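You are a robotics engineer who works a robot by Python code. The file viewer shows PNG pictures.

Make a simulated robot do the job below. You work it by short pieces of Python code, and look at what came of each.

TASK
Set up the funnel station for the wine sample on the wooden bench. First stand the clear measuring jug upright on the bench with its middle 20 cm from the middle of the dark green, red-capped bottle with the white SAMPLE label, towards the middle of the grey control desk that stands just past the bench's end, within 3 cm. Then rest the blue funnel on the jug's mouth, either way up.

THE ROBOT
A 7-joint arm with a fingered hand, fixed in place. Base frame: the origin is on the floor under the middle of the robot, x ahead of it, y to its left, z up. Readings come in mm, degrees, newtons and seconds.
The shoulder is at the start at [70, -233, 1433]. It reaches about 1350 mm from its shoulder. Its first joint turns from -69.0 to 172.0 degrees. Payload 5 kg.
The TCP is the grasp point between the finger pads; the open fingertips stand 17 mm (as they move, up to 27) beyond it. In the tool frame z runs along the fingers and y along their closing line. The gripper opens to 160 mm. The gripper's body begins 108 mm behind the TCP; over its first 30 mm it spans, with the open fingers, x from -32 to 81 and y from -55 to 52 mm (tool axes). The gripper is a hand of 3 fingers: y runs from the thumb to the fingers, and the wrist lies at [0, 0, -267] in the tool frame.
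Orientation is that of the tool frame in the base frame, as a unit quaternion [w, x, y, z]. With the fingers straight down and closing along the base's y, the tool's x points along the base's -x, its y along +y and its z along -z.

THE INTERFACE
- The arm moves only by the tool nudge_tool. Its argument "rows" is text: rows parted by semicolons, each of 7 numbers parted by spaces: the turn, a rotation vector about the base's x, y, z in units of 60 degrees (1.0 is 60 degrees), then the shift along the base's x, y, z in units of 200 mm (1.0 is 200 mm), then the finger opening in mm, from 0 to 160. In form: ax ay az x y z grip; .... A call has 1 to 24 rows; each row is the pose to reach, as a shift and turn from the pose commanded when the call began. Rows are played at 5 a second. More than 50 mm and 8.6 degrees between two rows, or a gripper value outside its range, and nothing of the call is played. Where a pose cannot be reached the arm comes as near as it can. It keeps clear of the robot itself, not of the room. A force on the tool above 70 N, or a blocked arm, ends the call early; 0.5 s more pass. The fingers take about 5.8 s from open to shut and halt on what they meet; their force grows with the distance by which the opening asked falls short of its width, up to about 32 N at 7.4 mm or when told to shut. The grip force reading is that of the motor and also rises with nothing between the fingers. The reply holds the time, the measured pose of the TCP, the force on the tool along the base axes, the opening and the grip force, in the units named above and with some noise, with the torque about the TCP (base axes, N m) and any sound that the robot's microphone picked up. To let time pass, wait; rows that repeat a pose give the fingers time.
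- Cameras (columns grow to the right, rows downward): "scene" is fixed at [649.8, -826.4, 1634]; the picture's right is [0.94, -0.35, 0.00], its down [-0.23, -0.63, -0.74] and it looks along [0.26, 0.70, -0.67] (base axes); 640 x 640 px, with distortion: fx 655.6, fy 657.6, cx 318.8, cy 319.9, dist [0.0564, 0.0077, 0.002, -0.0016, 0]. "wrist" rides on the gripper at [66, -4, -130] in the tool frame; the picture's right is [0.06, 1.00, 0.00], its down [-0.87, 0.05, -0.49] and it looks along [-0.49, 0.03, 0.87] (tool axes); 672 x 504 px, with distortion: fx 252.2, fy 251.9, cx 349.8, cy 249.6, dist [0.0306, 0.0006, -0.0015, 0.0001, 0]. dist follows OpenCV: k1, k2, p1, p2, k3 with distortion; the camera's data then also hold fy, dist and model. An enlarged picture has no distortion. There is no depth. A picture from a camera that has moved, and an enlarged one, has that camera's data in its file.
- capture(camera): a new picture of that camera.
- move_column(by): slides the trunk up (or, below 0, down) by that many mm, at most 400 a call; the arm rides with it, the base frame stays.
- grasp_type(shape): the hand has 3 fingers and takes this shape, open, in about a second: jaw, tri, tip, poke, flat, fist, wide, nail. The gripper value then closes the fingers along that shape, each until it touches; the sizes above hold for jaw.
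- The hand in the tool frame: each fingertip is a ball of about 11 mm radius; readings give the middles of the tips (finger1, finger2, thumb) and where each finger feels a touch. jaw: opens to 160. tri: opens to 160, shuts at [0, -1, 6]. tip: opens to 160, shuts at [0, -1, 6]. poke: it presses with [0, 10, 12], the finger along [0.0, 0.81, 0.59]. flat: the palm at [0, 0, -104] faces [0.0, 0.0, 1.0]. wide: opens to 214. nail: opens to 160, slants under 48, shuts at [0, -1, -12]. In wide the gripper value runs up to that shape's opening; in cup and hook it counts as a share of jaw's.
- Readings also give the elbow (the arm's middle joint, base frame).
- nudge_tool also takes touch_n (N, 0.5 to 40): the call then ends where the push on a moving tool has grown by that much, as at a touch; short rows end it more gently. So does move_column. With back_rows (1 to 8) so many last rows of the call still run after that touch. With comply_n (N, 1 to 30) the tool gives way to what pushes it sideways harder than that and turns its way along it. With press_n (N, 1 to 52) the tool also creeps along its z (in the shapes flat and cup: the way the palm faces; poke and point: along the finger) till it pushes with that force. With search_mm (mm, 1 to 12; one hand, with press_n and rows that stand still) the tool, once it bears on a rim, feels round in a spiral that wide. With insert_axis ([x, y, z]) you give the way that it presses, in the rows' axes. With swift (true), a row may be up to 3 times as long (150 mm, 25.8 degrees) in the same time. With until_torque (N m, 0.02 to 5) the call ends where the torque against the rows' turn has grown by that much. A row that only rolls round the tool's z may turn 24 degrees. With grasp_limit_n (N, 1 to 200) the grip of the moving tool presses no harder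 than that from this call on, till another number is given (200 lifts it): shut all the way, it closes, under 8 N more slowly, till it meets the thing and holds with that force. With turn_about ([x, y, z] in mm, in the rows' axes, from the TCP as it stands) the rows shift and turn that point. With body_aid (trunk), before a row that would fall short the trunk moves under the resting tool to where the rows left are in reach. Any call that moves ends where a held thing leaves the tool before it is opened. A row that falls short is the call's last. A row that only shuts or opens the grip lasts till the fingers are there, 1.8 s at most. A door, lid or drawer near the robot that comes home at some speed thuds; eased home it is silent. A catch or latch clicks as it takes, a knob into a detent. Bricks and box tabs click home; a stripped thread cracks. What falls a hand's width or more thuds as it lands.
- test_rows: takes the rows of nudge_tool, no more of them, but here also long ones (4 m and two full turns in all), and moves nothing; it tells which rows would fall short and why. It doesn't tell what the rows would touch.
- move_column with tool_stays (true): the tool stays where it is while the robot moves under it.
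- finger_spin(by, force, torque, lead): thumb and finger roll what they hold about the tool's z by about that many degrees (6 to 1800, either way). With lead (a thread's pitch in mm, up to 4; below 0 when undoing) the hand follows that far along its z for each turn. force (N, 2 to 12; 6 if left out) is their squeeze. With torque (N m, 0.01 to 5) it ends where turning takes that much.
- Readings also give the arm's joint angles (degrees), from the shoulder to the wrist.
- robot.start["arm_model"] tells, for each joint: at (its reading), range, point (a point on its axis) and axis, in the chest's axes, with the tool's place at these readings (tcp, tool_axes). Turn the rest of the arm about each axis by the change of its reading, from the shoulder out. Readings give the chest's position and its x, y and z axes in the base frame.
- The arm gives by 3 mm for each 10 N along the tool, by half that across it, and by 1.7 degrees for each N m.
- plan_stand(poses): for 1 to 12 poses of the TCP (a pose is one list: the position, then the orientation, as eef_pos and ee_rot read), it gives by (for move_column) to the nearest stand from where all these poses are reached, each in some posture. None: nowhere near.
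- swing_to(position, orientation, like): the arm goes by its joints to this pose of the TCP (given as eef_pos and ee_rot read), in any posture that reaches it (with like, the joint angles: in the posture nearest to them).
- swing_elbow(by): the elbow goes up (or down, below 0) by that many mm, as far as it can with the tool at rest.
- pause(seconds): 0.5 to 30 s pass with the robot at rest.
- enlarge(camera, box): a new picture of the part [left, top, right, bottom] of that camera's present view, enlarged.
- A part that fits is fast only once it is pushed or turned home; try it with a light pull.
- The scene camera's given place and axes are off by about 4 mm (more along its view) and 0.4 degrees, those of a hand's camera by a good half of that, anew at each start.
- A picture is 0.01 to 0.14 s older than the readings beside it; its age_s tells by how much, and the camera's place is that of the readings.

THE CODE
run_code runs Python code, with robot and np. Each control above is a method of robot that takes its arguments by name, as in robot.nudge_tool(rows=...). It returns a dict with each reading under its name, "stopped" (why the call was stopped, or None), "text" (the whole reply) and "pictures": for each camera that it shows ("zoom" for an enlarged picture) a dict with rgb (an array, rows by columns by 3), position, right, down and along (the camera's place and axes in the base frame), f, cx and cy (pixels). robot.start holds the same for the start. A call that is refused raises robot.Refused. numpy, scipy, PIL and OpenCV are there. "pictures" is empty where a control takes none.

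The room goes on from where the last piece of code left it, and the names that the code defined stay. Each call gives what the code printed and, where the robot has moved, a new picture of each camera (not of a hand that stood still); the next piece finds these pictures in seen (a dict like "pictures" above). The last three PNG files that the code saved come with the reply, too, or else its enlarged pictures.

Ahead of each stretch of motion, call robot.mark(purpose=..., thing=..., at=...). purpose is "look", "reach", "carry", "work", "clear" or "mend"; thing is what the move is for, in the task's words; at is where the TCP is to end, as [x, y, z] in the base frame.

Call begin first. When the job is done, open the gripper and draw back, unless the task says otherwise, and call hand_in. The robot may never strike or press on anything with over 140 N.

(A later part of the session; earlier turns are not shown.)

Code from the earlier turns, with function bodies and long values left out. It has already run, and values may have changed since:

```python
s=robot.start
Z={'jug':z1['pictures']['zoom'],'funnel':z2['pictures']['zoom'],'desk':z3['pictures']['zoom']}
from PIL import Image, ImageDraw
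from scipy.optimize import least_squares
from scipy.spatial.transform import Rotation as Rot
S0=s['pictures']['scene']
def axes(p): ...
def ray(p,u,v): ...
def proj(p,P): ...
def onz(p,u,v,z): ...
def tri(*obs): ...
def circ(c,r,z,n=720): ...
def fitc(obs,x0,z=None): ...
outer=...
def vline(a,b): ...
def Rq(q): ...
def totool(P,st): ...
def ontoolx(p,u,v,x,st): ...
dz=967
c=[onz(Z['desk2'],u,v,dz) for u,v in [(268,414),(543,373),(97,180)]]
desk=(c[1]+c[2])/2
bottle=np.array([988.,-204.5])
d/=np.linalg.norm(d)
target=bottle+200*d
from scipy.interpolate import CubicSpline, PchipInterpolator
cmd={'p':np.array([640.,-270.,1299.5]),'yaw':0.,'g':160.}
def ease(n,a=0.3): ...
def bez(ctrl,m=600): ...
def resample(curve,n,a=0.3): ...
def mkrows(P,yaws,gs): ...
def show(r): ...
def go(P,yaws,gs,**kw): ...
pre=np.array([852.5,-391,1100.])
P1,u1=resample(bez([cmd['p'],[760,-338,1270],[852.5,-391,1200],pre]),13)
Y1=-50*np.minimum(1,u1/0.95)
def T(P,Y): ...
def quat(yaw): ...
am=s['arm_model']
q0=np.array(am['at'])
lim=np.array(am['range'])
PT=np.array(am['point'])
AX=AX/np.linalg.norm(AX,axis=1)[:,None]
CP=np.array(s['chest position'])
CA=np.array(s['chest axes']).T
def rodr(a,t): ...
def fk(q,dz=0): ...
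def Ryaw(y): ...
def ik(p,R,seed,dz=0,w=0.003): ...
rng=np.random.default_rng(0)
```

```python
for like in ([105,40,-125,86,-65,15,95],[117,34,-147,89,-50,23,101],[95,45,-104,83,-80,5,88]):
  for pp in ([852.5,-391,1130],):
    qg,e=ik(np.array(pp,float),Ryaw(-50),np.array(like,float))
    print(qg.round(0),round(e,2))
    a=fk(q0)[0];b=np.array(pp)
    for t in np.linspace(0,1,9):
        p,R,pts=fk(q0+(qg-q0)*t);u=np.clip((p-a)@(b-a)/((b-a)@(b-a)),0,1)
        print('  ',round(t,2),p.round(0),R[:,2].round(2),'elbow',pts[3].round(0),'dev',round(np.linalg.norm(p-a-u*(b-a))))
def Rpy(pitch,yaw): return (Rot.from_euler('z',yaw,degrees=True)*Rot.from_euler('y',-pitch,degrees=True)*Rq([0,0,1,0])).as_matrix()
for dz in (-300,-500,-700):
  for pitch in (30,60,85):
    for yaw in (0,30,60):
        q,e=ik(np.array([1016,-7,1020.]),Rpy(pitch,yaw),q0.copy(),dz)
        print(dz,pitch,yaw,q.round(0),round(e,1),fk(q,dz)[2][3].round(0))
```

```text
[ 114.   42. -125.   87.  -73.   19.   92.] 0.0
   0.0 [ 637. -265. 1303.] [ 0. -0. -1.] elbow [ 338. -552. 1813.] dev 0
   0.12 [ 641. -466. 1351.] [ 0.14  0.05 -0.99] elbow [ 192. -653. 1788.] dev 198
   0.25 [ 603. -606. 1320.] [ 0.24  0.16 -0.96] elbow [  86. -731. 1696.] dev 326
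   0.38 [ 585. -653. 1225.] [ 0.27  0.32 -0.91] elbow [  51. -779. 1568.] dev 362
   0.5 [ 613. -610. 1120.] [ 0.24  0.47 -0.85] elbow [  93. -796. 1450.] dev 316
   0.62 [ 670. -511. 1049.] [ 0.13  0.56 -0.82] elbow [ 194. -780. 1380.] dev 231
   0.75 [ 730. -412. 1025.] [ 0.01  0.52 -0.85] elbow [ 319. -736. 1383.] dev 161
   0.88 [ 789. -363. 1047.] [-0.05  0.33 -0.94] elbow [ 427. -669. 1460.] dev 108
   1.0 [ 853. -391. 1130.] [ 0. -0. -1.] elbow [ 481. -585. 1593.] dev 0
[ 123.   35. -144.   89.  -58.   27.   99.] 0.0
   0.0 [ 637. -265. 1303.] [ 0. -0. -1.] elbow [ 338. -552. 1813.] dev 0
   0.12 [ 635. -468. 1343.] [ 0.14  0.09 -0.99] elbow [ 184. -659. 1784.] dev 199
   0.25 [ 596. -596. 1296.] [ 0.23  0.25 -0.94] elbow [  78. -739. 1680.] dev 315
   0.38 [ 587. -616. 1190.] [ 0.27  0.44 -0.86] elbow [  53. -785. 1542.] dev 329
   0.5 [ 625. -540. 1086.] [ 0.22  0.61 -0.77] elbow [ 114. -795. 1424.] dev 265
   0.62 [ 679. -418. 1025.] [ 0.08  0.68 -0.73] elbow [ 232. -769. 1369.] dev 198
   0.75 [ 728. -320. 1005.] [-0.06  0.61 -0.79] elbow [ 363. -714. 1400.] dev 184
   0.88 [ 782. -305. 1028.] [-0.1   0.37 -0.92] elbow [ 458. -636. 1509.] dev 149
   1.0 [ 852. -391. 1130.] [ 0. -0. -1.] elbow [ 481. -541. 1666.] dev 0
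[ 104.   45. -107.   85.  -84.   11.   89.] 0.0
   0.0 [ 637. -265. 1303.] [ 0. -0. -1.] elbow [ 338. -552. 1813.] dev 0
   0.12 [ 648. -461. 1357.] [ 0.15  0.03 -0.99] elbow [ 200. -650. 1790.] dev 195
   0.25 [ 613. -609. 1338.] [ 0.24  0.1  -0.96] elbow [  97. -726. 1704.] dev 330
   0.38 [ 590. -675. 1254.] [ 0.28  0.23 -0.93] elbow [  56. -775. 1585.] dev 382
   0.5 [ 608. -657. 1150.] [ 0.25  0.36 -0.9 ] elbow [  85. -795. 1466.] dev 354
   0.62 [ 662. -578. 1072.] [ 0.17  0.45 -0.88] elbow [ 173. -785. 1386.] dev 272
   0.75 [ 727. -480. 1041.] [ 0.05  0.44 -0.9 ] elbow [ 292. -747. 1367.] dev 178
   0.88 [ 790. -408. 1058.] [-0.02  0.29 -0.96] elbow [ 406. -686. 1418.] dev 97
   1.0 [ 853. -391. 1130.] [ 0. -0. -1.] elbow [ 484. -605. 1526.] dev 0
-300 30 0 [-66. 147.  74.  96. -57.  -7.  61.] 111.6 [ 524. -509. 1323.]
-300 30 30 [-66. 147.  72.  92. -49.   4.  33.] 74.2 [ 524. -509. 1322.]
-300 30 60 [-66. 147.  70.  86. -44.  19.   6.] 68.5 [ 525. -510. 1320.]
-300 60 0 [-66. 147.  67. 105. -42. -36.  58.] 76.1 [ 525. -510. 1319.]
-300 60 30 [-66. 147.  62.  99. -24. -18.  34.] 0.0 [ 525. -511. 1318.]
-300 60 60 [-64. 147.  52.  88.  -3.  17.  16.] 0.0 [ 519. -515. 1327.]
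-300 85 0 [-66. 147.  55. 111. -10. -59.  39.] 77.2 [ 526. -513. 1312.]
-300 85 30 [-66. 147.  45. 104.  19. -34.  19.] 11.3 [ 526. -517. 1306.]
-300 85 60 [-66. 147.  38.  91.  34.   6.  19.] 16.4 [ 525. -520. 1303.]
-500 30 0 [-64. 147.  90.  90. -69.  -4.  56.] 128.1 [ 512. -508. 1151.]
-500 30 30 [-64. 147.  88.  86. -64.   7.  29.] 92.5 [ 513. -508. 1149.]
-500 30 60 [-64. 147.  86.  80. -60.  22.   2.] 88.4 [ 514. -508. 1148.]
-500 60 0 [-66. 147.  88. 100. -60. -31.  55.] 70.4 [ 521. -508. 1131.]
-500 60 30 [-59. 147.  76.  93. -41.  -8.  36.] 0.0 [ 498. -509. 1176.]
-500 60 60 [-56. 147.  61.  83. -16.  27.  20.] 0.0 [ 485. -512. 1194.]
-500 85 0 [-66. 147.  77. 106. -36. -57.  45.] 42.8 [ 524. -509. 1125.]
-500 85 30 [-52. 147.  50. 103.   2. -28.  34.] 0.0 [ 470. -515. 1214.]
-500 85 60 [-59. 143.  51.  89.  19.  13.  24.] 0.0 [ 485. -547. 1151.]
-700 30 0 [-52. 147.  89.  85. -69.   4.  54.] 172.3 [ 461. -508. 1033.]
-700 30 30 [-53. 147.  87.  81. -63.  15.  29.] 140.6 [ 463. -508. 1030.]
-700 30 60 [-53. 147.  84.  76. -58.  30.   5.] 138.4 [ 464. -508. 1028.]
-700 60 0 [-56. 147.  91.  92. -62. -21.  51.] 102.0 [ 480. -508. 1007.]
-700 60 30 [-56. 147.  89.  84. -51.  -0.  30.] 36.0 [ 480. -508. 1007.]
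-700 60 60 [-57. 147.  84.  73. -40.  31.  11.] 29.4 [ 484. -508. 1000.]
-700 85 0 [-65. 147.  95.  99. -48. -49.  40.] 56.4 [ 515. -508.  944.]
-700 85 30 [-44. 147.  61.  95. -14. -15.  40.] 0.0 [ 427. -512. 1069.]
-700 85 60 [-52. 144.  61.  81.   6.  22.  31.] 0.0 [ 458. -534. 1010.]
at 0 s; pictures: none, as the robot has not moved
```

```python
def swing_eval(qg):
    a=fk(q0)[0];b=fk(qg)[0];dev=0;L=0;last=a;zmin=1e9;tipmin=1e9;ymin=0
    for t in np.linspace(0,1,21):
        p,R,pts=fk(q0+(qg-q0)*t);u=np.clip((p-a)@(b-a)/((b-a)@(b-a)),0,1)
        dev=max(dev,np.linalg.norm(p-a-u*(b-a)));L+=np.linalg.norm(p-last);last=p;zmin=min(zmin,p[2]);ymin=min(ymin,p[1])
    return dev,min(a[2],b[2])-zmin,L,ymin
out=[]
for x in (620,700,780,850):
  for y in (-400,-470,-540,-610):
    for z in (1120,1180,1240):
      for like in ([105,45,-125,86,-65,15,85],[75,55,-95,86,-80,0,85],[95,50,-145,86,-45,25,85]):
        qg,e=ik(np.array([x,y,z],float),Ryaw(-35),np.array(like,float))
        if e<1:
            dv,sk,L,ym=swing_eval(qg);out.append((x,y,z,round(dv),round(sk),round(L+np.linalg.norm(np.array([x,y,z])-pre)),round(ym),qg.round(0)))
for o in sorted(out,key=lambda o:max(o[3]/200,o[4]/50))[:25]:print(o)
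```

```text
(620, -470, 1180, 224, 53, 1054, -632, array([ 128.,   66., -125.,  118.,  -84.,   13.,   83.]))
(620, -470, 1180, 220, 58, 1066, -627, array([ 132.,   65., -130.,  118.,  -81.,   14.,   83.]))
(620, -610, 1120, 235, 49, 1206, -699, array([ 134.,   73., -139.,  107.,  -81.,    9.,   65.]))
(620, -610, 1120, 237, 44, 1195, -704, array([ 130.,   74., -134.,  107.,  -83.,    8.,   65.]))
(620, -610, 1120, 238, 40, 1187, -707, array([ 127.,   75., -130.,  107.,  -84.,    8.,   64.]))
(620, -540, 1120, 241, 44, 1123, -665, array([ 130.,   70., -134.,  113.,  -79.,    9.,   74.]))
(620, -540, 1120, 242, 43, 1120, -666, array([ 129.,   70., -133.,  113.,  -80.,    9.,   74.]))
(620, -400, 1180, 243, 55, 1046, -596, array([ 132.,   59., -131.,  122.,  -76.,   15.,   92.]))
(620, -470, 1180, 217, 61, 1078, -623, array([ 136.,   64., -135.,  118.,  -79.,   15.,   83.]))
(620, -540, 1120, 245, 34, 1099, -673, array([ 121.,   72., -122.,  113.,  -84.,    7.,   73.]))
(620, -400, 1180, 248, 51, 1026, -601, array([ 126.,   61., -123.,  121.,  -81.,   14.,   92.]))
(620, -540, 1180, 205, 62, 1124, -661, array([ 135.,   69., -133.,  113.,  -84.,   13.,   74.]))
(620, -540, 1180, 205, 62, 1124, -661, array([ 135.,   69., -133.,  113.,  -84.,   13.,   74.]))
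(620, -400, 1180, 252, 48, 1016, -604, array([ 122.,   62., -117.,  121.,  -84.,   13.,   91.]))
(620, -470, 1120, 254, 40, 1063, -634, array([ 126.,   66., -130.,  118.,  -78.,    9.,   83.]))
(620, -470, 1120, 255, 40, 1062, -634, array([ 126.,   66., -130.,  118.,  -78.,    9.,   83.]))
(620, -470, 1120, 258, 30, 1038, -641, array([ 115.,   68., -116.,  117.,  -84.,    7.,   82.]))
(700, -610, 1120, 258, 50, 1169, -720, array([ 115.,   68., -119.,   96.,  -84.,    8.,   61.]))
(700, -610, 1120, 250, 65, 1191, -707, array([ 124.,   66., -131.,   97.,  -79.,   12.,   62.]))
(700, -540, 1120, 261, 61, 1110, -673, array([ 123.,   63., -130.,  103.,  -77.,   12.,   71.]))
(700, -540, 1120, 262, 60, 1108, -674, array([ 122.,   63., -129.,  102.,  -77.,   12.,   71.]))
(700, -540, 1120, 271, 46, 1084, -688, array([ 113.,   66., -115.,  102.,  -84.,    8.,   69.]))
(620, -540, 1180, 201, 68, 1139, -656, array([ 139.,   68., -140.,  113.,  -81.,   14.,   74.]))
(700, -470, 1180, 262, 68, 1040, -649, array([ 121.,   60., -119.,  106.,  -84.,   13.,   78.]))
(700, -610, 1120, 248, 68, 1197, -703, array([ 125.,   65., -134.,   97.,  -77.,   12.,   63.]))
at 0 s; pictures: none, as the robot has not moved
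```

```python
from scipy.optimize import minimize
def cost(q):
    dv,sk,L,ym=swing_eval(q);p,R,pts=fk(q)
    ang=np.degrees(np.linalg.norm(Rot.from_matrix(R@Ryaw(-50).T).as_rotvec()))
    return L+np.linalg.norm(p-[852,-391,1130])+2*ang+0.5*max(0,dv-185)**2+0.5*max(0,sk-38)**2+0.5*max(0,1150-p[2])**2
bnd=[(a+6,b-6) for a,b in lim];bnd[1]=(20,62);bnd[0]=(60,150)
res=[]
for st in ([120,55,-125,105,-75,13,85],[80,55,-90,100,-70,-10,85],[100,50,-100,95,-60,0,85]):
    r=minimize(cost,np.array(st,float),bounds=bnd,method='L-BFGS-B',options={'maxiter':60,'eps':1e-2})
    p,R,pts=fk(r.x);res.append(r.x);print(r.x.round(0),round(r.fun),np.round(swing_eval(r.x)),p.round(0),R[:,2].round(2),pts[3].round(0))
```

```text
[ 105.   61. -129.   85.   45.  109.  166.] 914 [ 185.    1.  504. -533.] [ 645. -389. 1269.] [-0.65  0.72 -0.25] [ 362. -713. 1484.]
[ 60.  62. -18. 138. -74.  22. 132.] 1076 [ 189.    0.  487. -429.] [ 553. -155. 1409.] [ 0.25  0.78 -0.58] [ 327. -724. 1327.]
[  60.   62.  -69.   91.   15.  109. -162.] 906 [ 165.    0.  411. -468.] [ 625. -329. 1308.] [-0.7   0.7   0.17] [ 333. -713. 1297.]
at 0 s; pictures: none, as the robot has not moved
```

```python
done=False
for pp in ([835,-398,1200],[780,-420,1200],[720,-450,1200]):
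    qg,e=ik(np.array(pp,float),Ryaw(-50),np.array([118,42,-130,92,-70,20,95.]))
    robot.mark(purpose='reach',thing='clear measuring jug',at=pp)
    try:
        r=robot.swing_to(position=pp,orientation=[float(v) for v in quat(-50)],like=[float(v) for v in qg]);print(r['text']);done=True
        cmd.update(p=np.array(pp,float),yaw=-50.);break
    except robot.Refused as ex: print(pp,qg.round(0),'refused',ex)
```

```text
time_s: 13.1
eef_pos: [835.3, -397.0, 1200.3]
ee_rot: [0.002, 0.422, 0.907, 0.001]
contact_force: [-0.3, 0.0, 1.3]
torque: [-0.02, 0.01, -0.02]
opening: 160.1
finger_force: 0.1
shape: jaw
fingertips: [[14.8, 90.1, 6.0], [-14.5, 90.1, 5.9], [-0.1, -92.1, 5.2]]
joint angles: [121.4, 42.7, -126.4, 90.3, -75.9, 21.9, 93.0]
elbow: [451.3, -592.2, 1640.7]
trunk travel left (down, up): [-823.0, 117.0]
chest position: [6.7, -6.6, 1433.2]
chest axes: [[1.0, 0.0, -0.0047], [0.0, 1.0, 0.0046], [0.0047, -0.0046, 1.0]]
at 13 s; pictures: scene, wrist
```

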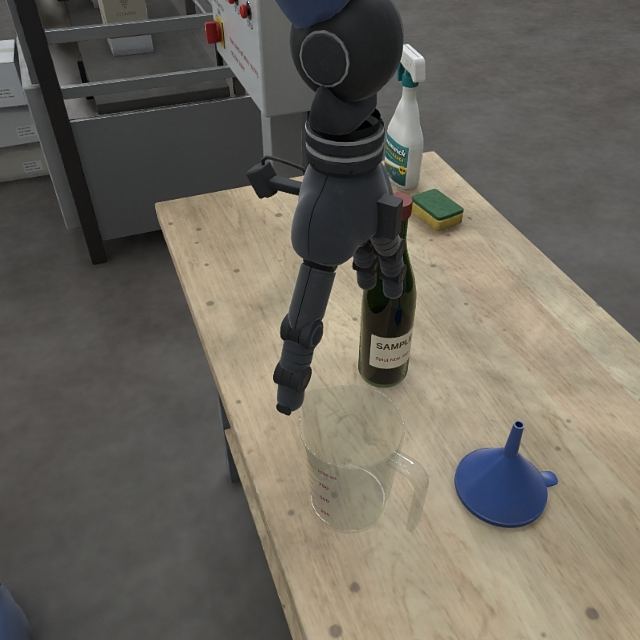

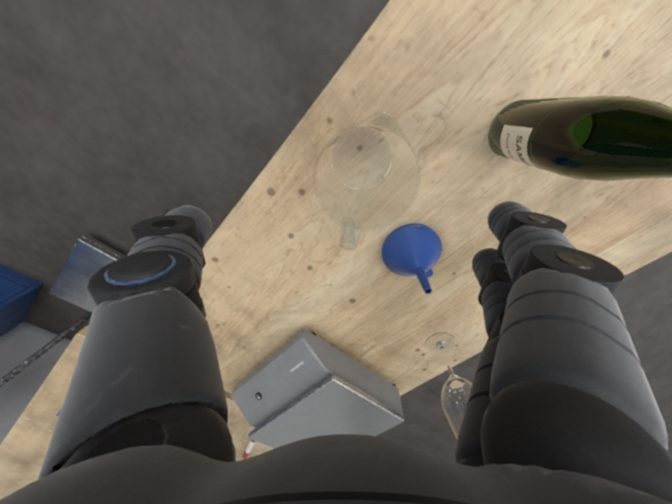

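```python
W1=seen['wrist'];S1=seen['scene'];st1=r
Z['w6']=robot.enlarge(camera='wrist',box=[295,105,445,255])['pictures']['zoom']
Z['w7']=robot.enlarge(camera='wrist',box=[365,215,460,300])['pictures']['zoom']
def overlay(p,curves,name,scale=1):
    im=Image.fromarray(np.array(p['rgb']).astype(np.uint8))
    if scale!=1: im=im.resize((int(im.width*scale),int(im.height*scale)),Image.LANCZOS)
    d=ImageDraw.Draw(im)
    for c in curves:
        for u,v in (proj(p,c)+.5)*scale-.5: d.ellipse([u-1,v-1,u+1,v+1],fill=(255,0,0))
    im.save(name)
overlay(Z['w6'],[circ([852,-391],60.4,1045,40),circ([852,-391],50,900,30)],'a.png')
overlay(Z['w7'],[circ([1043.3,-445.5],58.2,903,30),[[1043.3,-445.5,1025]]],'b.png')
print(T([[852,-391,1100],[852,-391,1035],[850,-385,1075],[790,-200,1080],[880,-20,1080],[1016,-7,1070],[1016,-7,1035],[1016,-7,1120],[1020,-100,1270],[1035,-330,1270],[1043,-445,1120],[1043,-445,1000],[1043,-445,1200],[830,-200,1200],[1016,-7,1150]],[-50,-50,-50,-50,-50,-50,-50,-50,-50,-50,-30,0,0,-25,-50]))
```

```text
every row is in reach
at 13 s; pictures: scene, wrist, a.png, b.png
```

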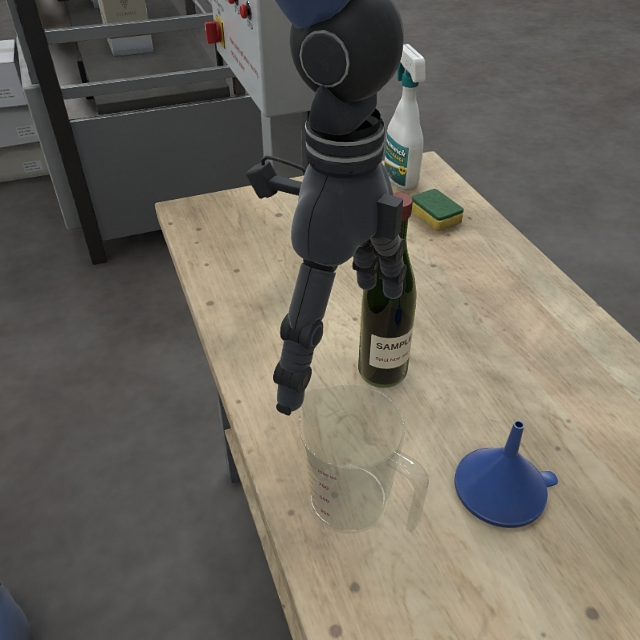

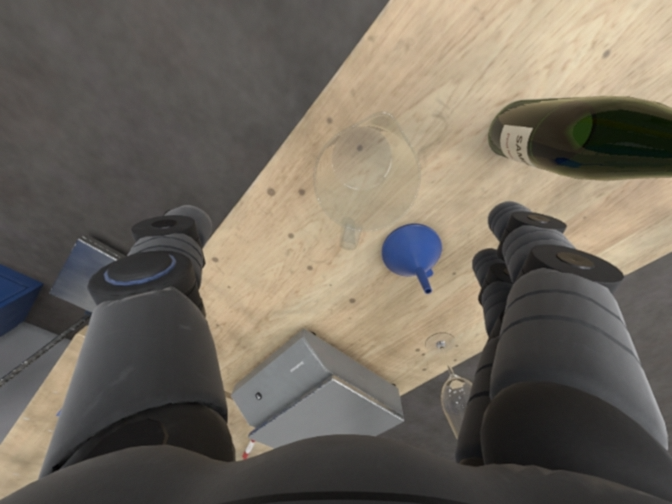

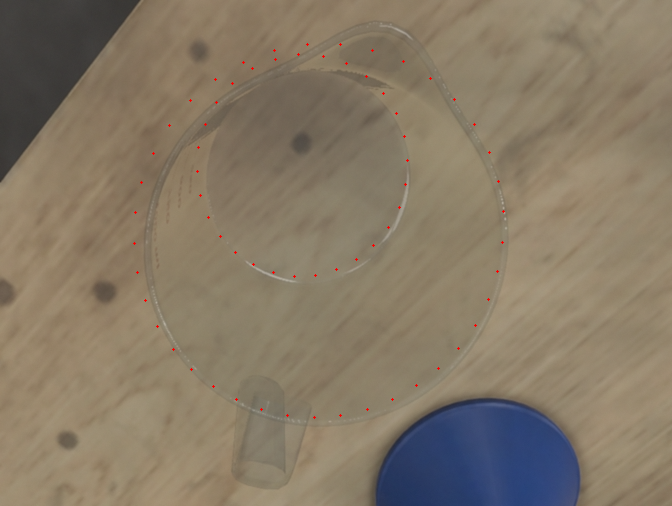

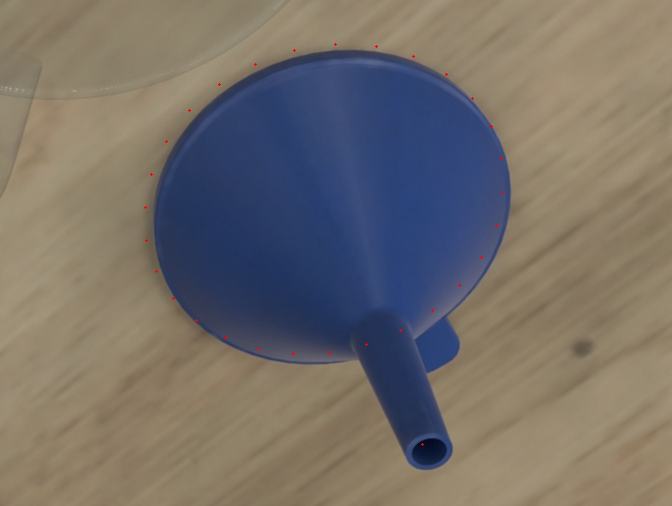

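```python
jo6=[(145,243),(152,190),(180,135),(220,97),(152,300),(185,362),(240,408),(320,426),(400,406),(465,352),(500,280),(507,230)]
for zz in (1041,1045,1049): print(zz,fitc([(Z['w6'],jo6)],[852,-391,60],zz))
fo7=[(153,228),(172,150),(230,85),(290,58),(345,50),(420,62),(480,105),(511,190)]
print(fitc([(Z['w7'],fo7)],[1043,-445,58],900))
print('tip',tri((Z['fun2'],396,39.5),(Z['w7'],429,451)))
def adj(p,x,wrist):
    A=axes(p);q=dict(p);A2=Rot.from_rotvec(np.radians(x[3:6])).as_matrix()@A
    q.update(position=np.array(p['position'])+A.T@x[:3],right=A2[0],down=A2[1],along=A2[2]);return q
def isw(p): return np.linalg.norm(np.array(p['position'])-S0['position'])>1
PTS={'k1':[(Z['jug'],194,479),(Z['w4'],398,80),(Z['w6'],301,143)],
'k2':[(Z['jug'],40,541),(Z['w1'],273,25),(Z['w6'],199,50)],
'k3':[(S0,354.5,587),(Z['w4'],192,33),(Z['w6'],105,291)],
'k4':[(Z['funnel'],544,207),(Z['w4'],365,448),(Z['w7'],582,348)],
'tip':[(Z['fun2'],396,39.5),(Z['w4'],266,479),(Z['w7'],429,451)],
'cap':[(Z['bot'],330,47),(Z['w1'],464,481)],
'desk':[(Z['desk2'],270,412),(Z['w5'],610,313)]}
fb2=[(60,470),(120,542),(200,592),(280,617),(350,623),(420,610),(480,580),(530,520)]
def bundle(PTS,CIR):
    names=list(PTS);x0=np.r_[np.zeros(12),np.concatenate([tri(*PTS[n])[0] for n in names]),np.concatenate([c[0] for c in CIR.values()])]
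    def f(x):
        out=[x[0:2]/4,x[2:3]/7,x[3:6]/.4,x[6:9]/2.5,x[9:12]/.25]
        A=lambda p:adj(p,x[6:12] if isw(p) else x[:6],0)
        for i,n in enumerate(names):
            X=x[12+3*i:15+3*i]
            for p,u,v in PTS[n]:
                o,rr=ray(A(p),u,v);d=X-o;out.append(np.cross(rr,d)/np.linalg.norm(d)/(0.0015 if isw(p) else 0.0007))
        k=12+3*len(names)
        for j,(c0,obs) in enumerate(CIR.values()):
            c=x[k+4*j:k+4*j+4]
            for p,pts in obs:
                pa=A(p);out.append([(np.linalg.norm(onz(pa,u,v,c[3])[:2]-c[:2])-c[2])/1.0 for u,v in pts])
        return np.concatenate(out)
    r=least_squares(f,x0,diff_step=None,x_scale=1.0,jac=lambda x:np.array([(f(x+e*1e-3)-f(x-e*1e-3))/2e-3 for e in np.eye(len(x))]).T)
    x=r.x;print('cost',r.cost,'scene',x[:6].round(2),'wrist',x[6:12].round(2))
    for i,n in enumerate(names):print(n,x[12+3*i:15+3*i].round(1))
    k=12+3*len(names)
    for j,n in enumerate(CIR):print(n,x[k+4*j:k+4*j+4].round(1))
    return x[:12]
CIR={'jugrim':([853,-391,60,1044],[(Z['rim'],outer),(Z['w6'],jo6)]),'funnel':([1044,-445,58,900],[(Z['fun2'],fb2),(Z['w7'],fo7)])}
cal=bundle(PTS,CIR)
def C(p): return adj(p,cal[6:12] if isw(p) else cal[:6],0)
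```

```text
1041 (array([ 857. , -392.9,   60.6]), array([-0.6,  0.2,  0.5,  0.1, -0.4, -0.4,  0.5,  0.5,  0. , -0.4, -0.4,
        0.3]))
1045 (array([ 856.1, -392.3,   59.7]), array([-0.5,  0.2,  0.4,  0.1, -0.4, -0.4,  0.5,  0.5,  0. , -0.4, -0.4,
        0.3]))
1049 (array([ 855.1, -391.7,   58.9]), array([-0.5,  0.2,  0.4,  0.1, -0.4, -0.3,  0.5,  0.5,  0. , -0.4, -0.4,
        0.3]))
(array([1047.9, -445.6,   58.6]), array([-0.3, -0.1,  0.7,  0.2, -0.3, -0.2, -0.4,  0.4]))
tip (array([1044. , -445.3, 1026. ]), [1.1, 1.1])
cost 5.268445772115676 scene [ 2.2   2.31  6.16 -0.22 -0.13 -0.04] wrist [ 0.72  0.46 -1.11 -0.07  0.16  0.09]
k1 [ 841.5 -382.1  901.3]
k2 [ 781.4 -386.2  900.7]
k3 [ 818.9 -501.1  900.8]
k4 [1152.3 -419.7  901.3]
tip [1045.5 -445.1 1026. ]
cap [ 989.6 -206.2 1202. ]
desk [1056.2  598.6  952.2]
jugrim [ 855.5 -391.9   59.9 1046. ]
funnel [1045.5 -445.    58.   902.2]
at 13 s; pictures: none, as the robot has not moved
```

```python
gj=np.array([855.5,-392,1037.])
robot.mark(purpose='reach',thing='clear measuring jug',at=gj.tolist())
P,u=resample(bez([cmd['p'],[855.5,-392,1160],[855.5,-392,1120],gj]),9)
r=go(P,-50-8*np.minimum(1,u/0.7),160-10*u)
if not r['stopped']:
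    r=go([gj]*3,-58,100,grasp_limit_n=12)
```

```text
time_s: 15.4
eef_pos: [856.6, -392.5, 1036.6]
ee_rot: [-0.003, 0.485, 0.874, -0.001]
contact_force: [0.5, 0.2, -0.2]
torque: [-0.02, 0.0, -0.01]
opening: 149.7
finger_force: 0.0
shape: jaw
fingertips: [[14.9, 84.9, 7.1], [-15.6, 84.7, 7.0], [0.4, -87.7, 4.7]]
joint angles: [109.0, 41.0, -127.5, 86.4, -66.3, 15.6, 102.1]
elbow: [497.6, -580.6, 1555.3]
joints allow a turn about the tool's z of: [70.0, -280.0]
trunk travel left (down, up): [-823.0, 117.0]
chest position: [8.3, -6.6, 1432.7]
chest axes: [[1.0, 0.0, -0.005], [0.0, 1.0, 0.0045], [0.005, -0.0045, 1.0]]
time_s: 17.5
eef_pos: [856.7, -392.5, 1036.9]
ee_rot: [-0.003, 0.485, 0.874, 0.0]
contact_force: [-0.2, 0.3, 0.1]
mean force: [-0.17, -0.05, -0.01]
torque: [0.01, -0.02, 0.03]
opening: 98.0
finger_force: 0.1
shape: jaw
fingertips: [[14.4, 59.6, 7.4], [-14.9, 59.7, 7.1], [0.4, -61.8, 5.2]]
joint angles: [109.0, 41.0, -127.5, 86.4, -66.3, 15.6, 102.1]
elbow: [497.6, -580.6, 1555.3]
joints allow a turn about the tool's z of: [70.0, -280.0]
trunk travel left (down, up): [-823.0, 117.0]
chest position: [8.3, -6.7, 1432.7]
chest axes: [[1.0, 0.0, -0.005], [0.0, 1.0, 0.0046], [0.005, -0.0046, 1.0]]
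at 18 s; pictures: scene, wrist
```

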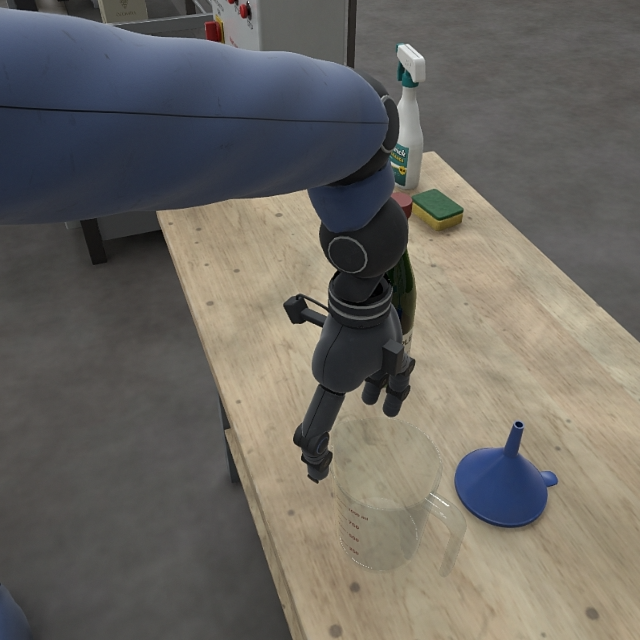

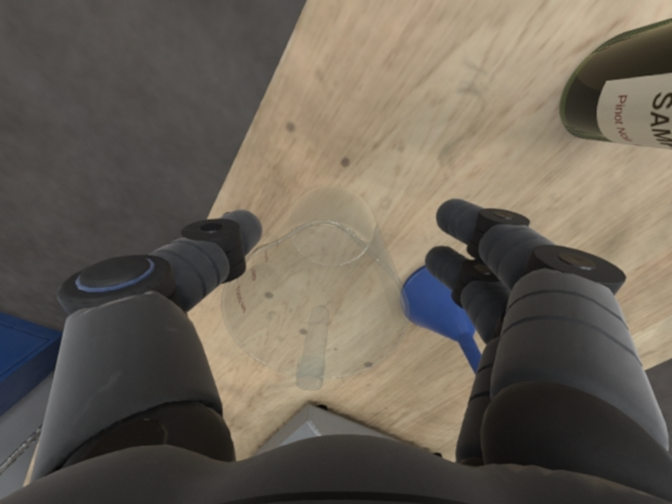

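```python
W2=seen['wrist'];S2=seen['scene'];st2=r
Z['j2']=robot.enlarge(camera='scene',box=[290,385,490,585])['pictures']['zoom']
Z['w8']=robot.enlarge(camera='wrist',box=[190,170,480,400])['pictures']['zoom']
```

```text
at 18 s; pictures: 034_zoom.png, 035_zoom.png
```

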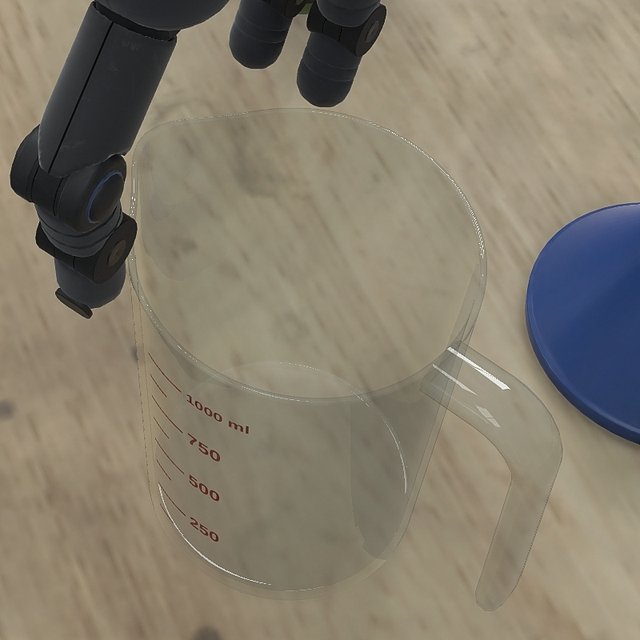

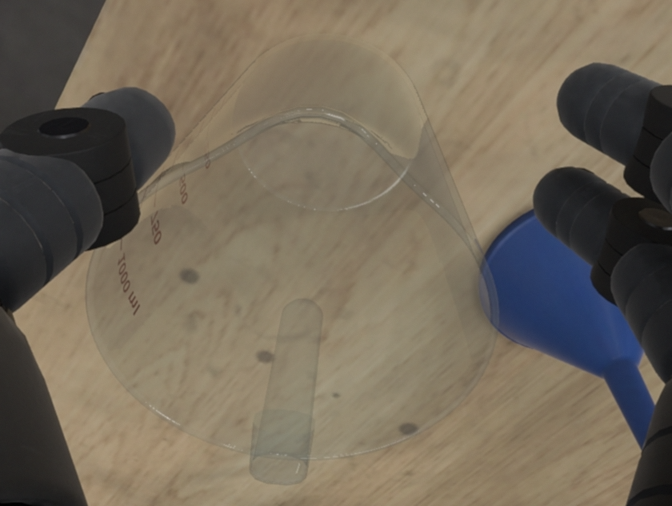

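```python
o2=[(300,108),(360,119),(420,150),(465,197),(486,260),(130,262),(145,310),(190,360),(250,392),(310,401)]
o8=[(85,295),(100,355),(150,412),(220,449),(330,461),(410,442),(470,395),(498,320)]
print(fitc([(C(Z['j2']),o2)],[870,-450,60],1046))
print(fitc([(C(Z['w8']),o8)],[870,-450,60],1046))
x,_=fitc([(C(Z['j2']),o2),(C(Z['w8']),o8)],[870,-450,60,1046]);print(x,_,totool([x[0],x[1],x[3]],st2))
print('spout',tri((C(Z['j2']),147,130),(C(Z['w8']),315,108)))
print('handle end',tri((C(Z['j2']),491,600),(C(Z['w8']),303,310)))
tips=Rq(st2['ee_rot']).apply(st2['fingertips'])+st2['eef_pos']
print(tips,proj(C(Z['j2']),tips),proj(C(Z['w8']),tips))
print('funnel tip',proj(C(S2),[1045.5,-445,1026]))
```

```text
(array([ 870.6, -450.6,   59.6]), array([ 0.2, -0.1, -0.3,  0.1,  0.3, -0.3,  0.3,  0.1,  0.2, -0.6]))
(array([ 870.8, -451.9,   60.6]), array([ 0.1, -0. , -0.2,  0.1, -0.3,  0.5, -0.2, -0.1]))
[ 870.3 -451.3   59.7 1047.2] [-0.1 -0.4 -0.6 -0.2  0.1 -0.3  0.3  0.1  0.2 -0.6  0.4  0.  -0.3  0.1
 -0.2  0.7  0.3  0.6] [-57.036 -19.603 -10.542]
spout (array([ 837.4, -386.6, 1047.2]), [1.4, 1.4])
handle end (array([ 911.5, -536.2,  933.5]), [1.5, 1.5])
[[ 899.615 -348.723 1029.402]
 [ 915.204 -373.533 1029.548]
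 [ 804.022 -424.846 1031.882]] [[258.759  42.408]
 [324.351  78.112]
 [ 92.967 269.632]] [[599.06  105.553]
 [573.006 199.79 ]
 [141.751 130.366]]
funnel tip [[518.905 424.42 ]]
at 18 s; pictures: none, as the robot has not moved
```

```python
gj=np.array([870.3,-451.,1035.])
robot.mark(purpose='mend',thing='clear measuring jug',at=gj.tolist())
n=11;t=np.arange(1,n+1)/n;u=np.clip((t-0.15)/0.85,0,1);u=u*u*(3-2*u)
cmd['p']=np.array([856.3,-392.4,1037.])
r=go(cmd['p']+u[:,None]*(gj-cmd['p']),-58-4*u,np.minimum(156,100+6*np.arange(1,n+1)))
```

```text
time_s: 20.5
eef_pos: [868.2, -451.6, 1034.5]
ee_rot: [-0.002, 0.513, 0.858, 0.001]
contact_force: [0.4, -0.4, 0.2]
torque: [0.0, -0.01, 0.0]
opening: 153.4
finger_force: 0.0
shape: jaw
fingertips: [[15.3, 88.2, 5.9], [-14.9, 87.8, 6.7], [-0.3, -89.6, 4.0]]
joint angles: [107.8, 43.5, -126.5, 81.8, -67.8, 15.8, 99.0]
elbow: [481.8, -598.9, 1542.7]
joints allow a turn about the tool's z of: [80.0, -270.0]
trunk travel left (down, up): [-823.0, 117.0]
chest position: [8.3, -7.0, 1432.3]
chest axes: [[1.0, 0.0, -0.005], [0.0, 1.0, 0.0048], [0.005, -0.0048, 1.0]]
at 20 s; pictures: scene, wrist
```

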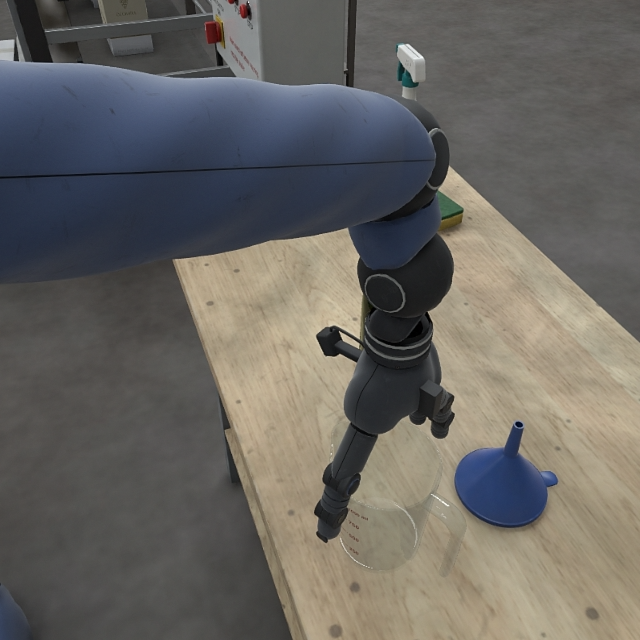

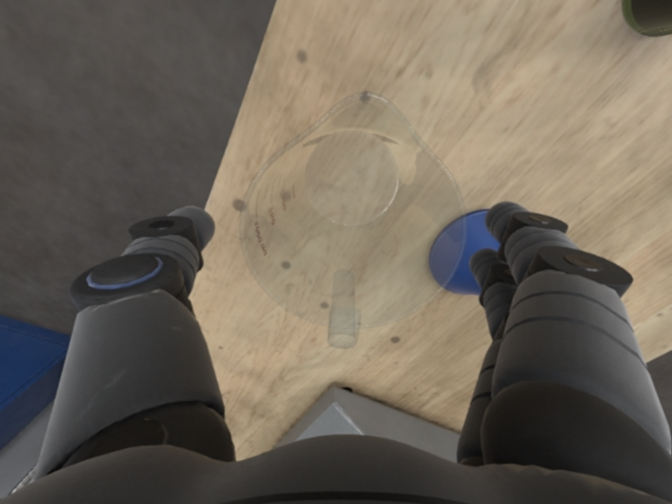

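```python
x,_=fitc([(C(seen['wrist']),[(239,232),(252,280),(290,318),(380,326),(430,303),(460,262),(467,220)])],[870,-450,60],1046.5);print(x,totool([x[0],x[1],1046.5],r))
robot.mark(purpose='reach',thing='clear measuring jug',at=gj.tolist())
r=go([gj]*2,-62,106,grasp_limit_n=12)
```

```text
[ 870.5 -452.    60.4] [ -1.387   1.833 -12.007]
time_s: 22.2
eef_pos: [868.1, -451.6, 1034.1]
ee_rot: [-0.001, 0.513, 0.858, 0.0]
contact_force: [0.1, 0.9, -0.7]
mean force: [0.32, 0.3, 0.16]
torque: [0.03, -0.04, 0.05]
opening: 107.8
finger_force: 11.8
shape: jaw
fingertips: [[14.7, 61.9, 6.0], [-15.5, 62.9, 6.4], [-0.8, -69.3, 4.9]]
touch: [[13.5, 53.6, 6.4], [-13.0, 55.2, 6.4], [0.5, -60.5, -4.8]]
joint angles: [107.8, 43.5, -126.5, 81.8, -67.8, 15.8, 99.0]
elbow: [481.8, -598.9, 1542.7]
joints allow a turn about the tool's z of: [80.0, -270.0]
trunk travel left (down, up): [-823.0, 117.0]
chest position: [8.4, -7.1, 1432.2]
chest axes: [[1.0, 0.0, -0.0051], [0.0, 1.0, 0.0049], [0.0051, -0.0049, 1.0]]
at 22 s; pictures: scene, wrist
```

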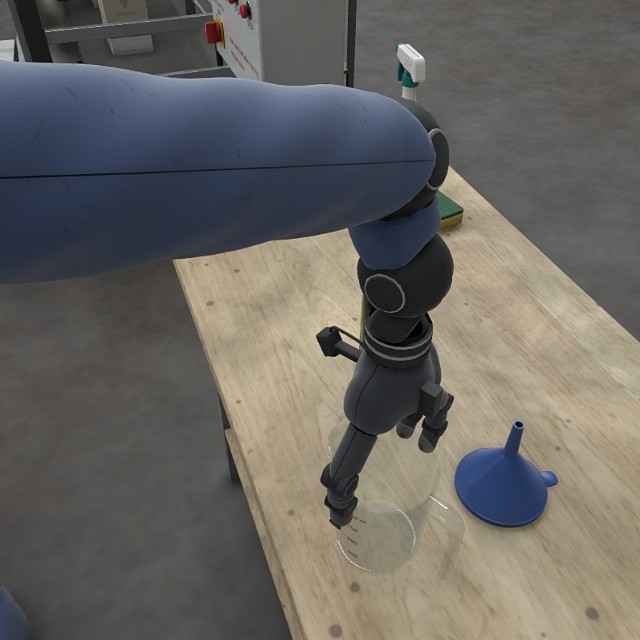

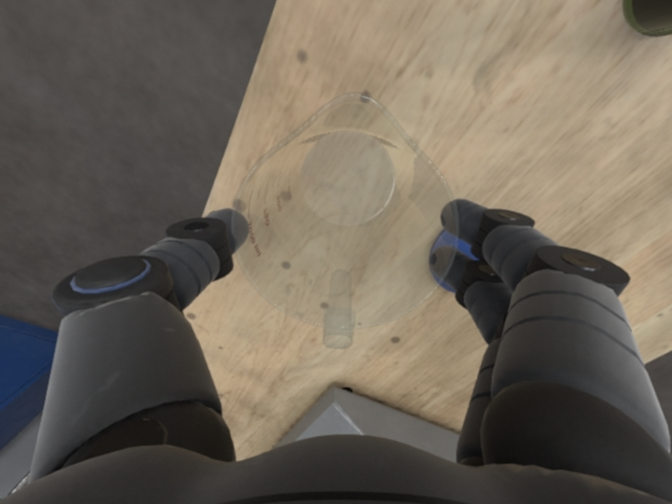

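```python
bottle=np.array([989.6,-205.5])
c=[onz(C(Z['desk2']),u,v,955) for u,v in [(268,414),(543,373),(97,180)]]
desk=(c[1]+c[2])/2;d=desk[:2]-bottle;d/=np.linalg.norm(d);target=bottle+200*d;print(c,desk,target)
cmd['p']=np.array([869.,-451.4,1034.6])
end=np.array([target[0],target[1]+3,1050.])
way=np.array([cmd['p'],[866,-447,1062],[842,-398,1088],[795,-235,1092],[835,-75,1092],[945,-8,1088],[end[0]-10,end[1],1070],end])
sL=np.r_[0,np.cumsum(np.linalg.norm(np.diff(way,axis=0),axis=1))]
curve=CubicSpline(sL,way,bc_type=((1,[0,0,1.]),(1,[0.2,0,-1.])))(np.linspace(0,sL[-1],800))
P,u=resample(curve,24);w=np.clip((u-0.1)/0.8,0,1);Y=-62+52*w*w*(3-2*w)
hd=P[:,:2]+105*np.c_[np.cos(np.radians(Y)),np.sin(np.radians(Y))]
print('step',np.linalg.norm(np.diff(P,axis=0),axis=1).max(),'axis',np.linalg.norm(P[:,:2]-bottle,axis=1).min(),'handle',np.linalg.norm(hd-bottle,axis=1).min())
tt=robot.test_rows(rows=mkrows(P,Y,106))['text'];print(tt)
if tt.startswith('every') and np.linalg.norm(hd-bottle,axis=1).min()>80:
    robot.mark(purpose='carry',thing='clear measuring jug',at=[end[0],end[1],1034.])
    r=go(P,Y,106)
```

```text
[array([1052.142,  589.368,  955.   ]), array([1245.809,  585.05 ,  955.   ]), array([1050.589, 1043.72 ,  955.   ])] [1148.199  814.385  955.   ] [1020.332   -7.875]
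step 34.86198023144466 axis 194.8468473452452 handle 95.04343653190168
every row is in reach
fingertips at the last pose, as now bent (base frame): [[1017.0, 60.0, 1044.0], [1047.0, 55.0, 1043.0], [1009.0, -73.0, 1045.0]]
time_s: 28.0
eef_pos: [1020.6, -3.5, 1050.1]
ee_rot: [-0.001, 0.087, 0.996, 0.001]
contact_force: [0.1, 0.2, -2.2]
torque: [0.0, 0.0, -0.01]
opening: 107.5
finger_force: 5.0
shape: jaw
fingertips: [[14.7, 61.9, 6.0], [-14.4, 62.9, 6.4], [0.3, -72.4, 5.3]]
touch: [[14.4, 54.3, 6.2], [-12.8, 54.2, 6.3], [0.1, -61.6, -7.1]]
joint angles: [101.1, -1.7, -130.5, 45.7, -66.1, 35.7, 61.3]
elbow: [622.8, -187.2, 1510.7]
joints allow a turn about the tool's z of: [120.0, -240.0]
trunk travel left (down, up): [-823.0, 117.0]
chest position: [9.2, -2.7, 1433.0]
chest axes: [[1.0, 0.0, -0.0062], [0.0, 1.0, 0.0016], [0.0062, -0.0016, 1.0]]
at 28 s; pictures: scene, wrist
```

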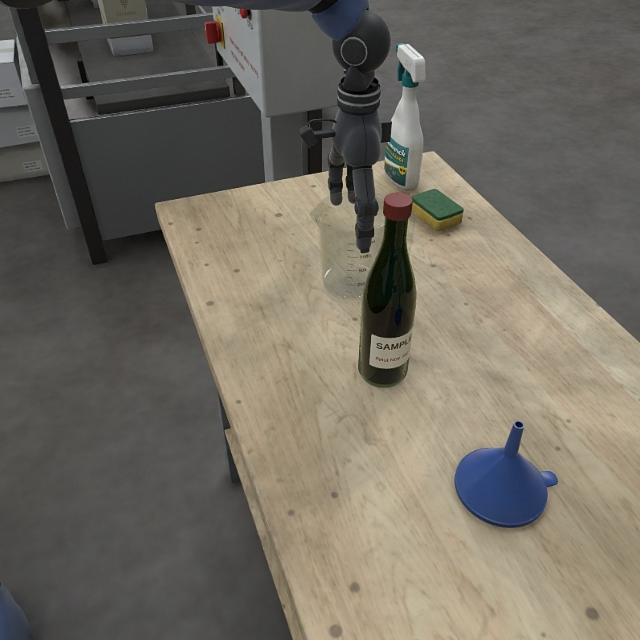

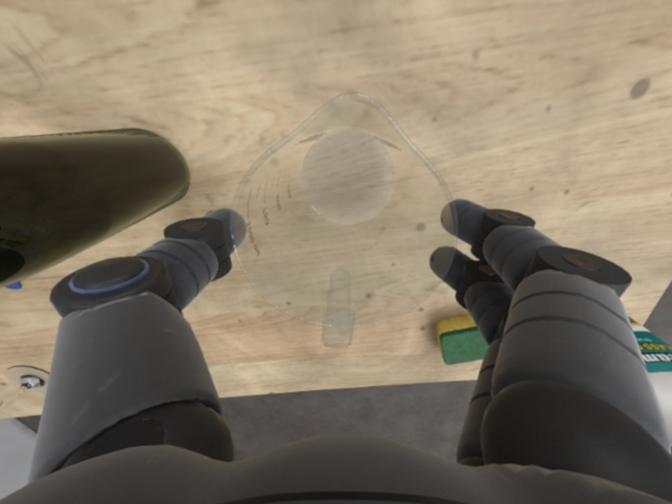

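```python
p0=cmd['p'].copy()
robot.mark(purpose='carry',thing='clear measuring jug',at=[p0[0],p0[1],1033.])
r=go([p0-[0,0,dz] for dz in (5,9,12,14.5,16.5,18)],-10,106,touch_n=3)
```

```text
time_s: 29.7
eef_pos: [1019.7, -4.1, 1035.5]
ee_rot: [-0.001, 0.087, 0.996, 0.001]
contact_force: [0.3, 0.1, 0.1]
torque: [0.0, 0.03, 0.01]
opening: 107.5
finger_force: 5.1
shape: jaw
fingertips: [[14.7, 61.9, 6.0], [-14.4, 62.9, 6.4], [0.3, -72.4, 5.3]]
touch: [[13.7, 53.8, 6.1], [-13.2, 53.7, 6.2], [-0.2, -62.1, -7.7]]
joint angles: [99.0, -1.3, -127.4, 44.3, -68.2, 32.6, 59.1]
elbow: [627.0, -190.7, 1497.7]
joints allow a turn about the tool's z of: [120.0, -240.0]
trunk travel left (down, up): [-824.0, 116.0]
chest position: [10.0, -2.3, 1432.1]
chest axes: [[1.0, 0.0, -0.0062], [0.0, 1.0, 0.0016], [0.0062, -0.0016, 1.0]]
stopped in row 6: the force on the tool changed by as much as was asked; the commanded pose now lies on the row's line, as far along as the tool got
at 30 s; pictures: scene, wrist
```

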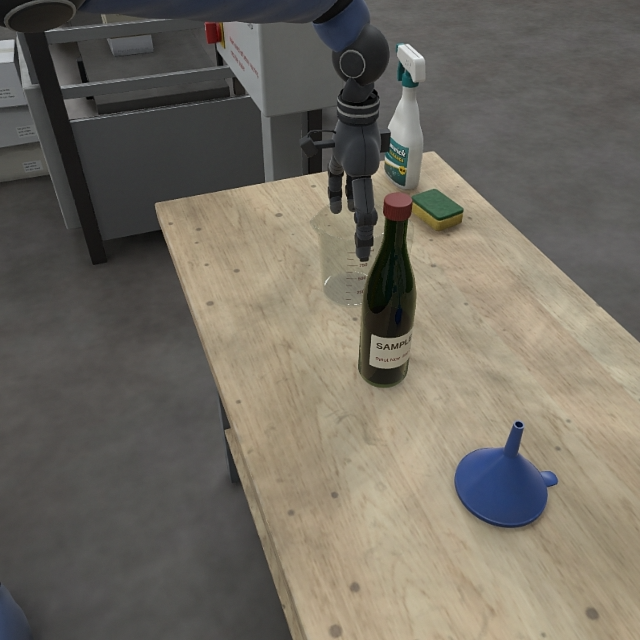

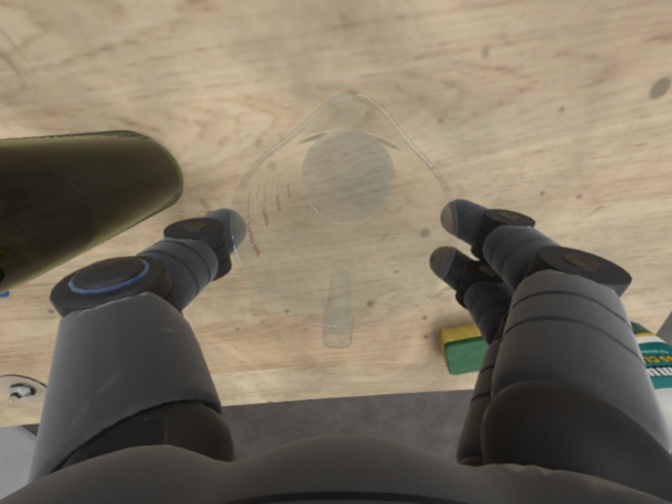

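```python
cmd['p']=np.array([1020.3,-4.6,1035.3])
robot.mark(purpose='clear',thing='clear measuring jug',at=cmd['p'].tolist())
r=go([cmd['p']],-10,136);st3=r
W3=robot.capture(camera='wrist')['pictures']['wrist']
Z['w9']=robot.enlarge(camera='wrist',box=[205,80,485,360])['pictures']['zoom']
pf=np.array([1045.5,-445,1075.])
way=np.array([cmd['p'],[1021,-6,1100],[1030,-30,1195],[1050,-115,1252],[1060,-220,1262],[1056,-345,1235],[1047,-430,1150],pf])
sL=np.r_[0,np.cumsum(np.linalg.norm(np.diff(way,axis=0),axis=1))]
curve=CubicSpline(sL,way,bc_type=((1,[0,0,1.]),(1,[0,0,-1.])))(np.linspace(0,sL[-1],800))
P,u=resample(curve,23,0.25);G=np.clip(136-5.2*(np.arange(23)-4),46,136)
print(np.c_[P,G].round(0))
tt=robot.test_rows(rows=mkrows(P,-10,G))['text'];print(tt)
if tt.startswith('every') and 'touch' not in r:
    robot.mark(purpose='reach',thing='blue funnel',at=pf.tolist())
    r=go(P,-10,G)
```

```text
time_s: 31.1
eef_pos: [1019.7, -4.0, 1035.9]
ee_rot: [-0.001, 0.087, 0.996, 0.001]
contact_force: [0.2, -0.8, 0.3]
mean force: [0.0, -0.02, -0.48]
torque: [0.02, -0.01, 0.0]
opening: 134.7
finger_force: 0.1
shape: jaw
fingertips: [[15.7, 77.8, 6.0], [-15.2, 78.3, 5.5], [-0.8, -79.6, 4.7]]
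joint angles: [99.0, -1.2, -127.4, 44.3, -68.2, 32.6, 59.1]
elbow: [627.0, -190.7, 1497.7]
joints allow a turn about the tool's z of: [120.0, -240.0]
trunk travel left (down, up): [-824.0, 116.0]
chest position: [9.8, -2.3, 1432.1]
chest axes: [[1.0, 0.0, -0.0061], [0.0, 1.0, 0.0016], [0.0061, -0.0016, 1.0]]
[[1020.   -5. 1040.  136.]
 [1020.   -5. 1055.  136.]
 [1021.   -5. 1079.  136.]
 [1021.   -7. 1110.  136.]
 [1023.  -11. 1144.  136.]
 [1027.  -22. 1180.  131.]
 [1034.  -42. 1210.  126.]
 [1041.  -71. 1233.  120.]
 [1048. -105. 1249.  115.]
 [1054. -140. 1258.  110.]
 [1058. -177. 1262.  105.]
 [1060. -215. 1262.  100.]
 [1060. -252. 1260.   94.]
 [1059. -289. 1254.   89.]
 [1057. -325. 1244.   84.]
 [1055. -359. 1227.   79.]
 [1052. -389. 1205.   74.]
 [1049. -414. 1178.   68.]
 [1047. -431. 1147.   63.]
 [1046. -440. 1118.   58.]
 [1046. -444. 1095.   53.]
 [1046. -445. 1080.   48.]
 [1046. -445. 1075.   46.]]
every row is in reach
fingertips at the last pose, as now bent (base frame): [[1045.0, -365.0, 1069.0], [1074.0, -370.0, 1069.0], [1032.0, -523.0, 1070.0]]
time_s: 36.2
eef_pos: [1049.7, -446.3, 1074.6]
ee_rot: [-0.001, 0.087, 0.996, 0.001]
contact_force: [0.1, 0.2, 0.2]
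torque: [0.0, 0.01, 0.01]
opening: 44.3
finger_force: 0.1
shape: jaw
fingertips: [[15.5, 32.6, 5.9], [-15.5, 32.0, 6.1], [0.2, -34.1, 5.6]]
joint angles: [100.7, 19.7, -137.7, 35.8, -69.7, 40.9, 29.6]
elbow: [603.9, -397.8, 1508.5]
joints allow a turn about the tool's z of: [160.0, -210.0]
trunk travel left (down, up): [-824.0, 116.0]
chest position: [8.2, -5.3, 1433.0]
chest axes: [[1.0, -0.0001, -0.006], [0.0001, 1.0, 0.0039], [0.006, -0.0039, 1.0]]
at 36 s; pictures: scene, wrist, 047_zoom.png
```

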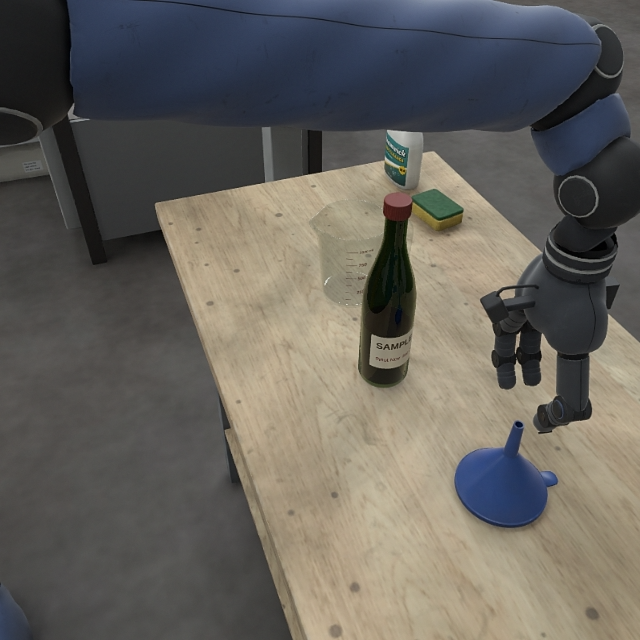

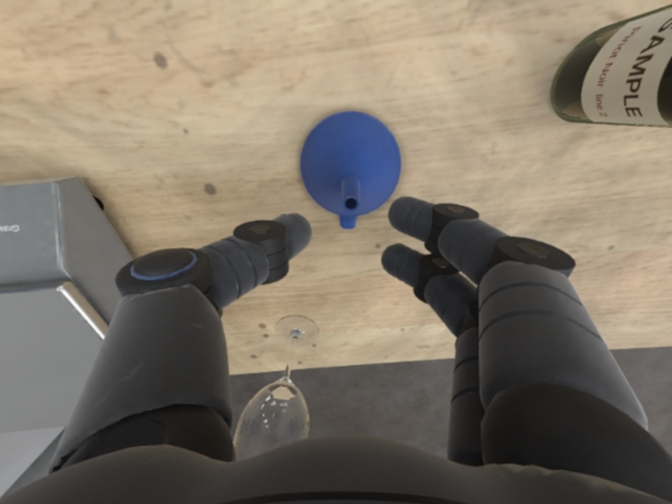

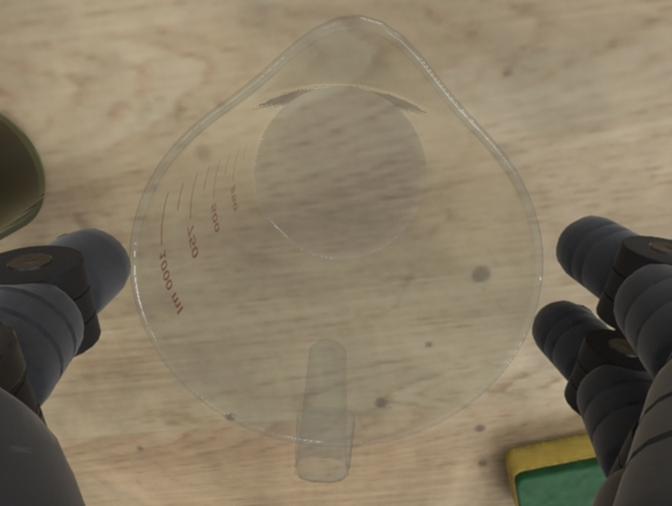

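```python
st4=r;W4=seen['wrist']
Z['w10']=robot.enlarge(camera='wrist',box=[280,100,420,240])['pictures']['zoom']
Z['j3']=robot.enlarge(camera='scene',box=[295,185,425,315])['pictures']['zoom']
Z['h1']=robot.enlarge(camera='scene',box=[460,320,610,470])['pictures']['zoom']
o9=[(131,262),(140,205),(170,152),(140,322),(175,375),(230,420),(290,442),(380,441),(450,415),(505,368),(535,315),(544,260),(533,203),(503,155)]
print(fitc([(C(Z['w9']),o9)],[1020,-7,60],1046.5))
print(tri((C(W4),351,203),(C(Z['fun2']),396,39.5)))
```

```text
(array([1019.4,   -6.7,   59.6]), array([-0.3, -0.3, -0.3,  0.6, -0.1,  0.4,  0.4, -0.6, -0.5, -0.2,  0.3,
        0.4,  0.4, -0.2]))
(array([1045.2, -444.5, 1025.3]), [0.8, 0.8])
at 36 s; pictures: 051_zoom.png, 052_zoom.png, 053_zoom.png
```

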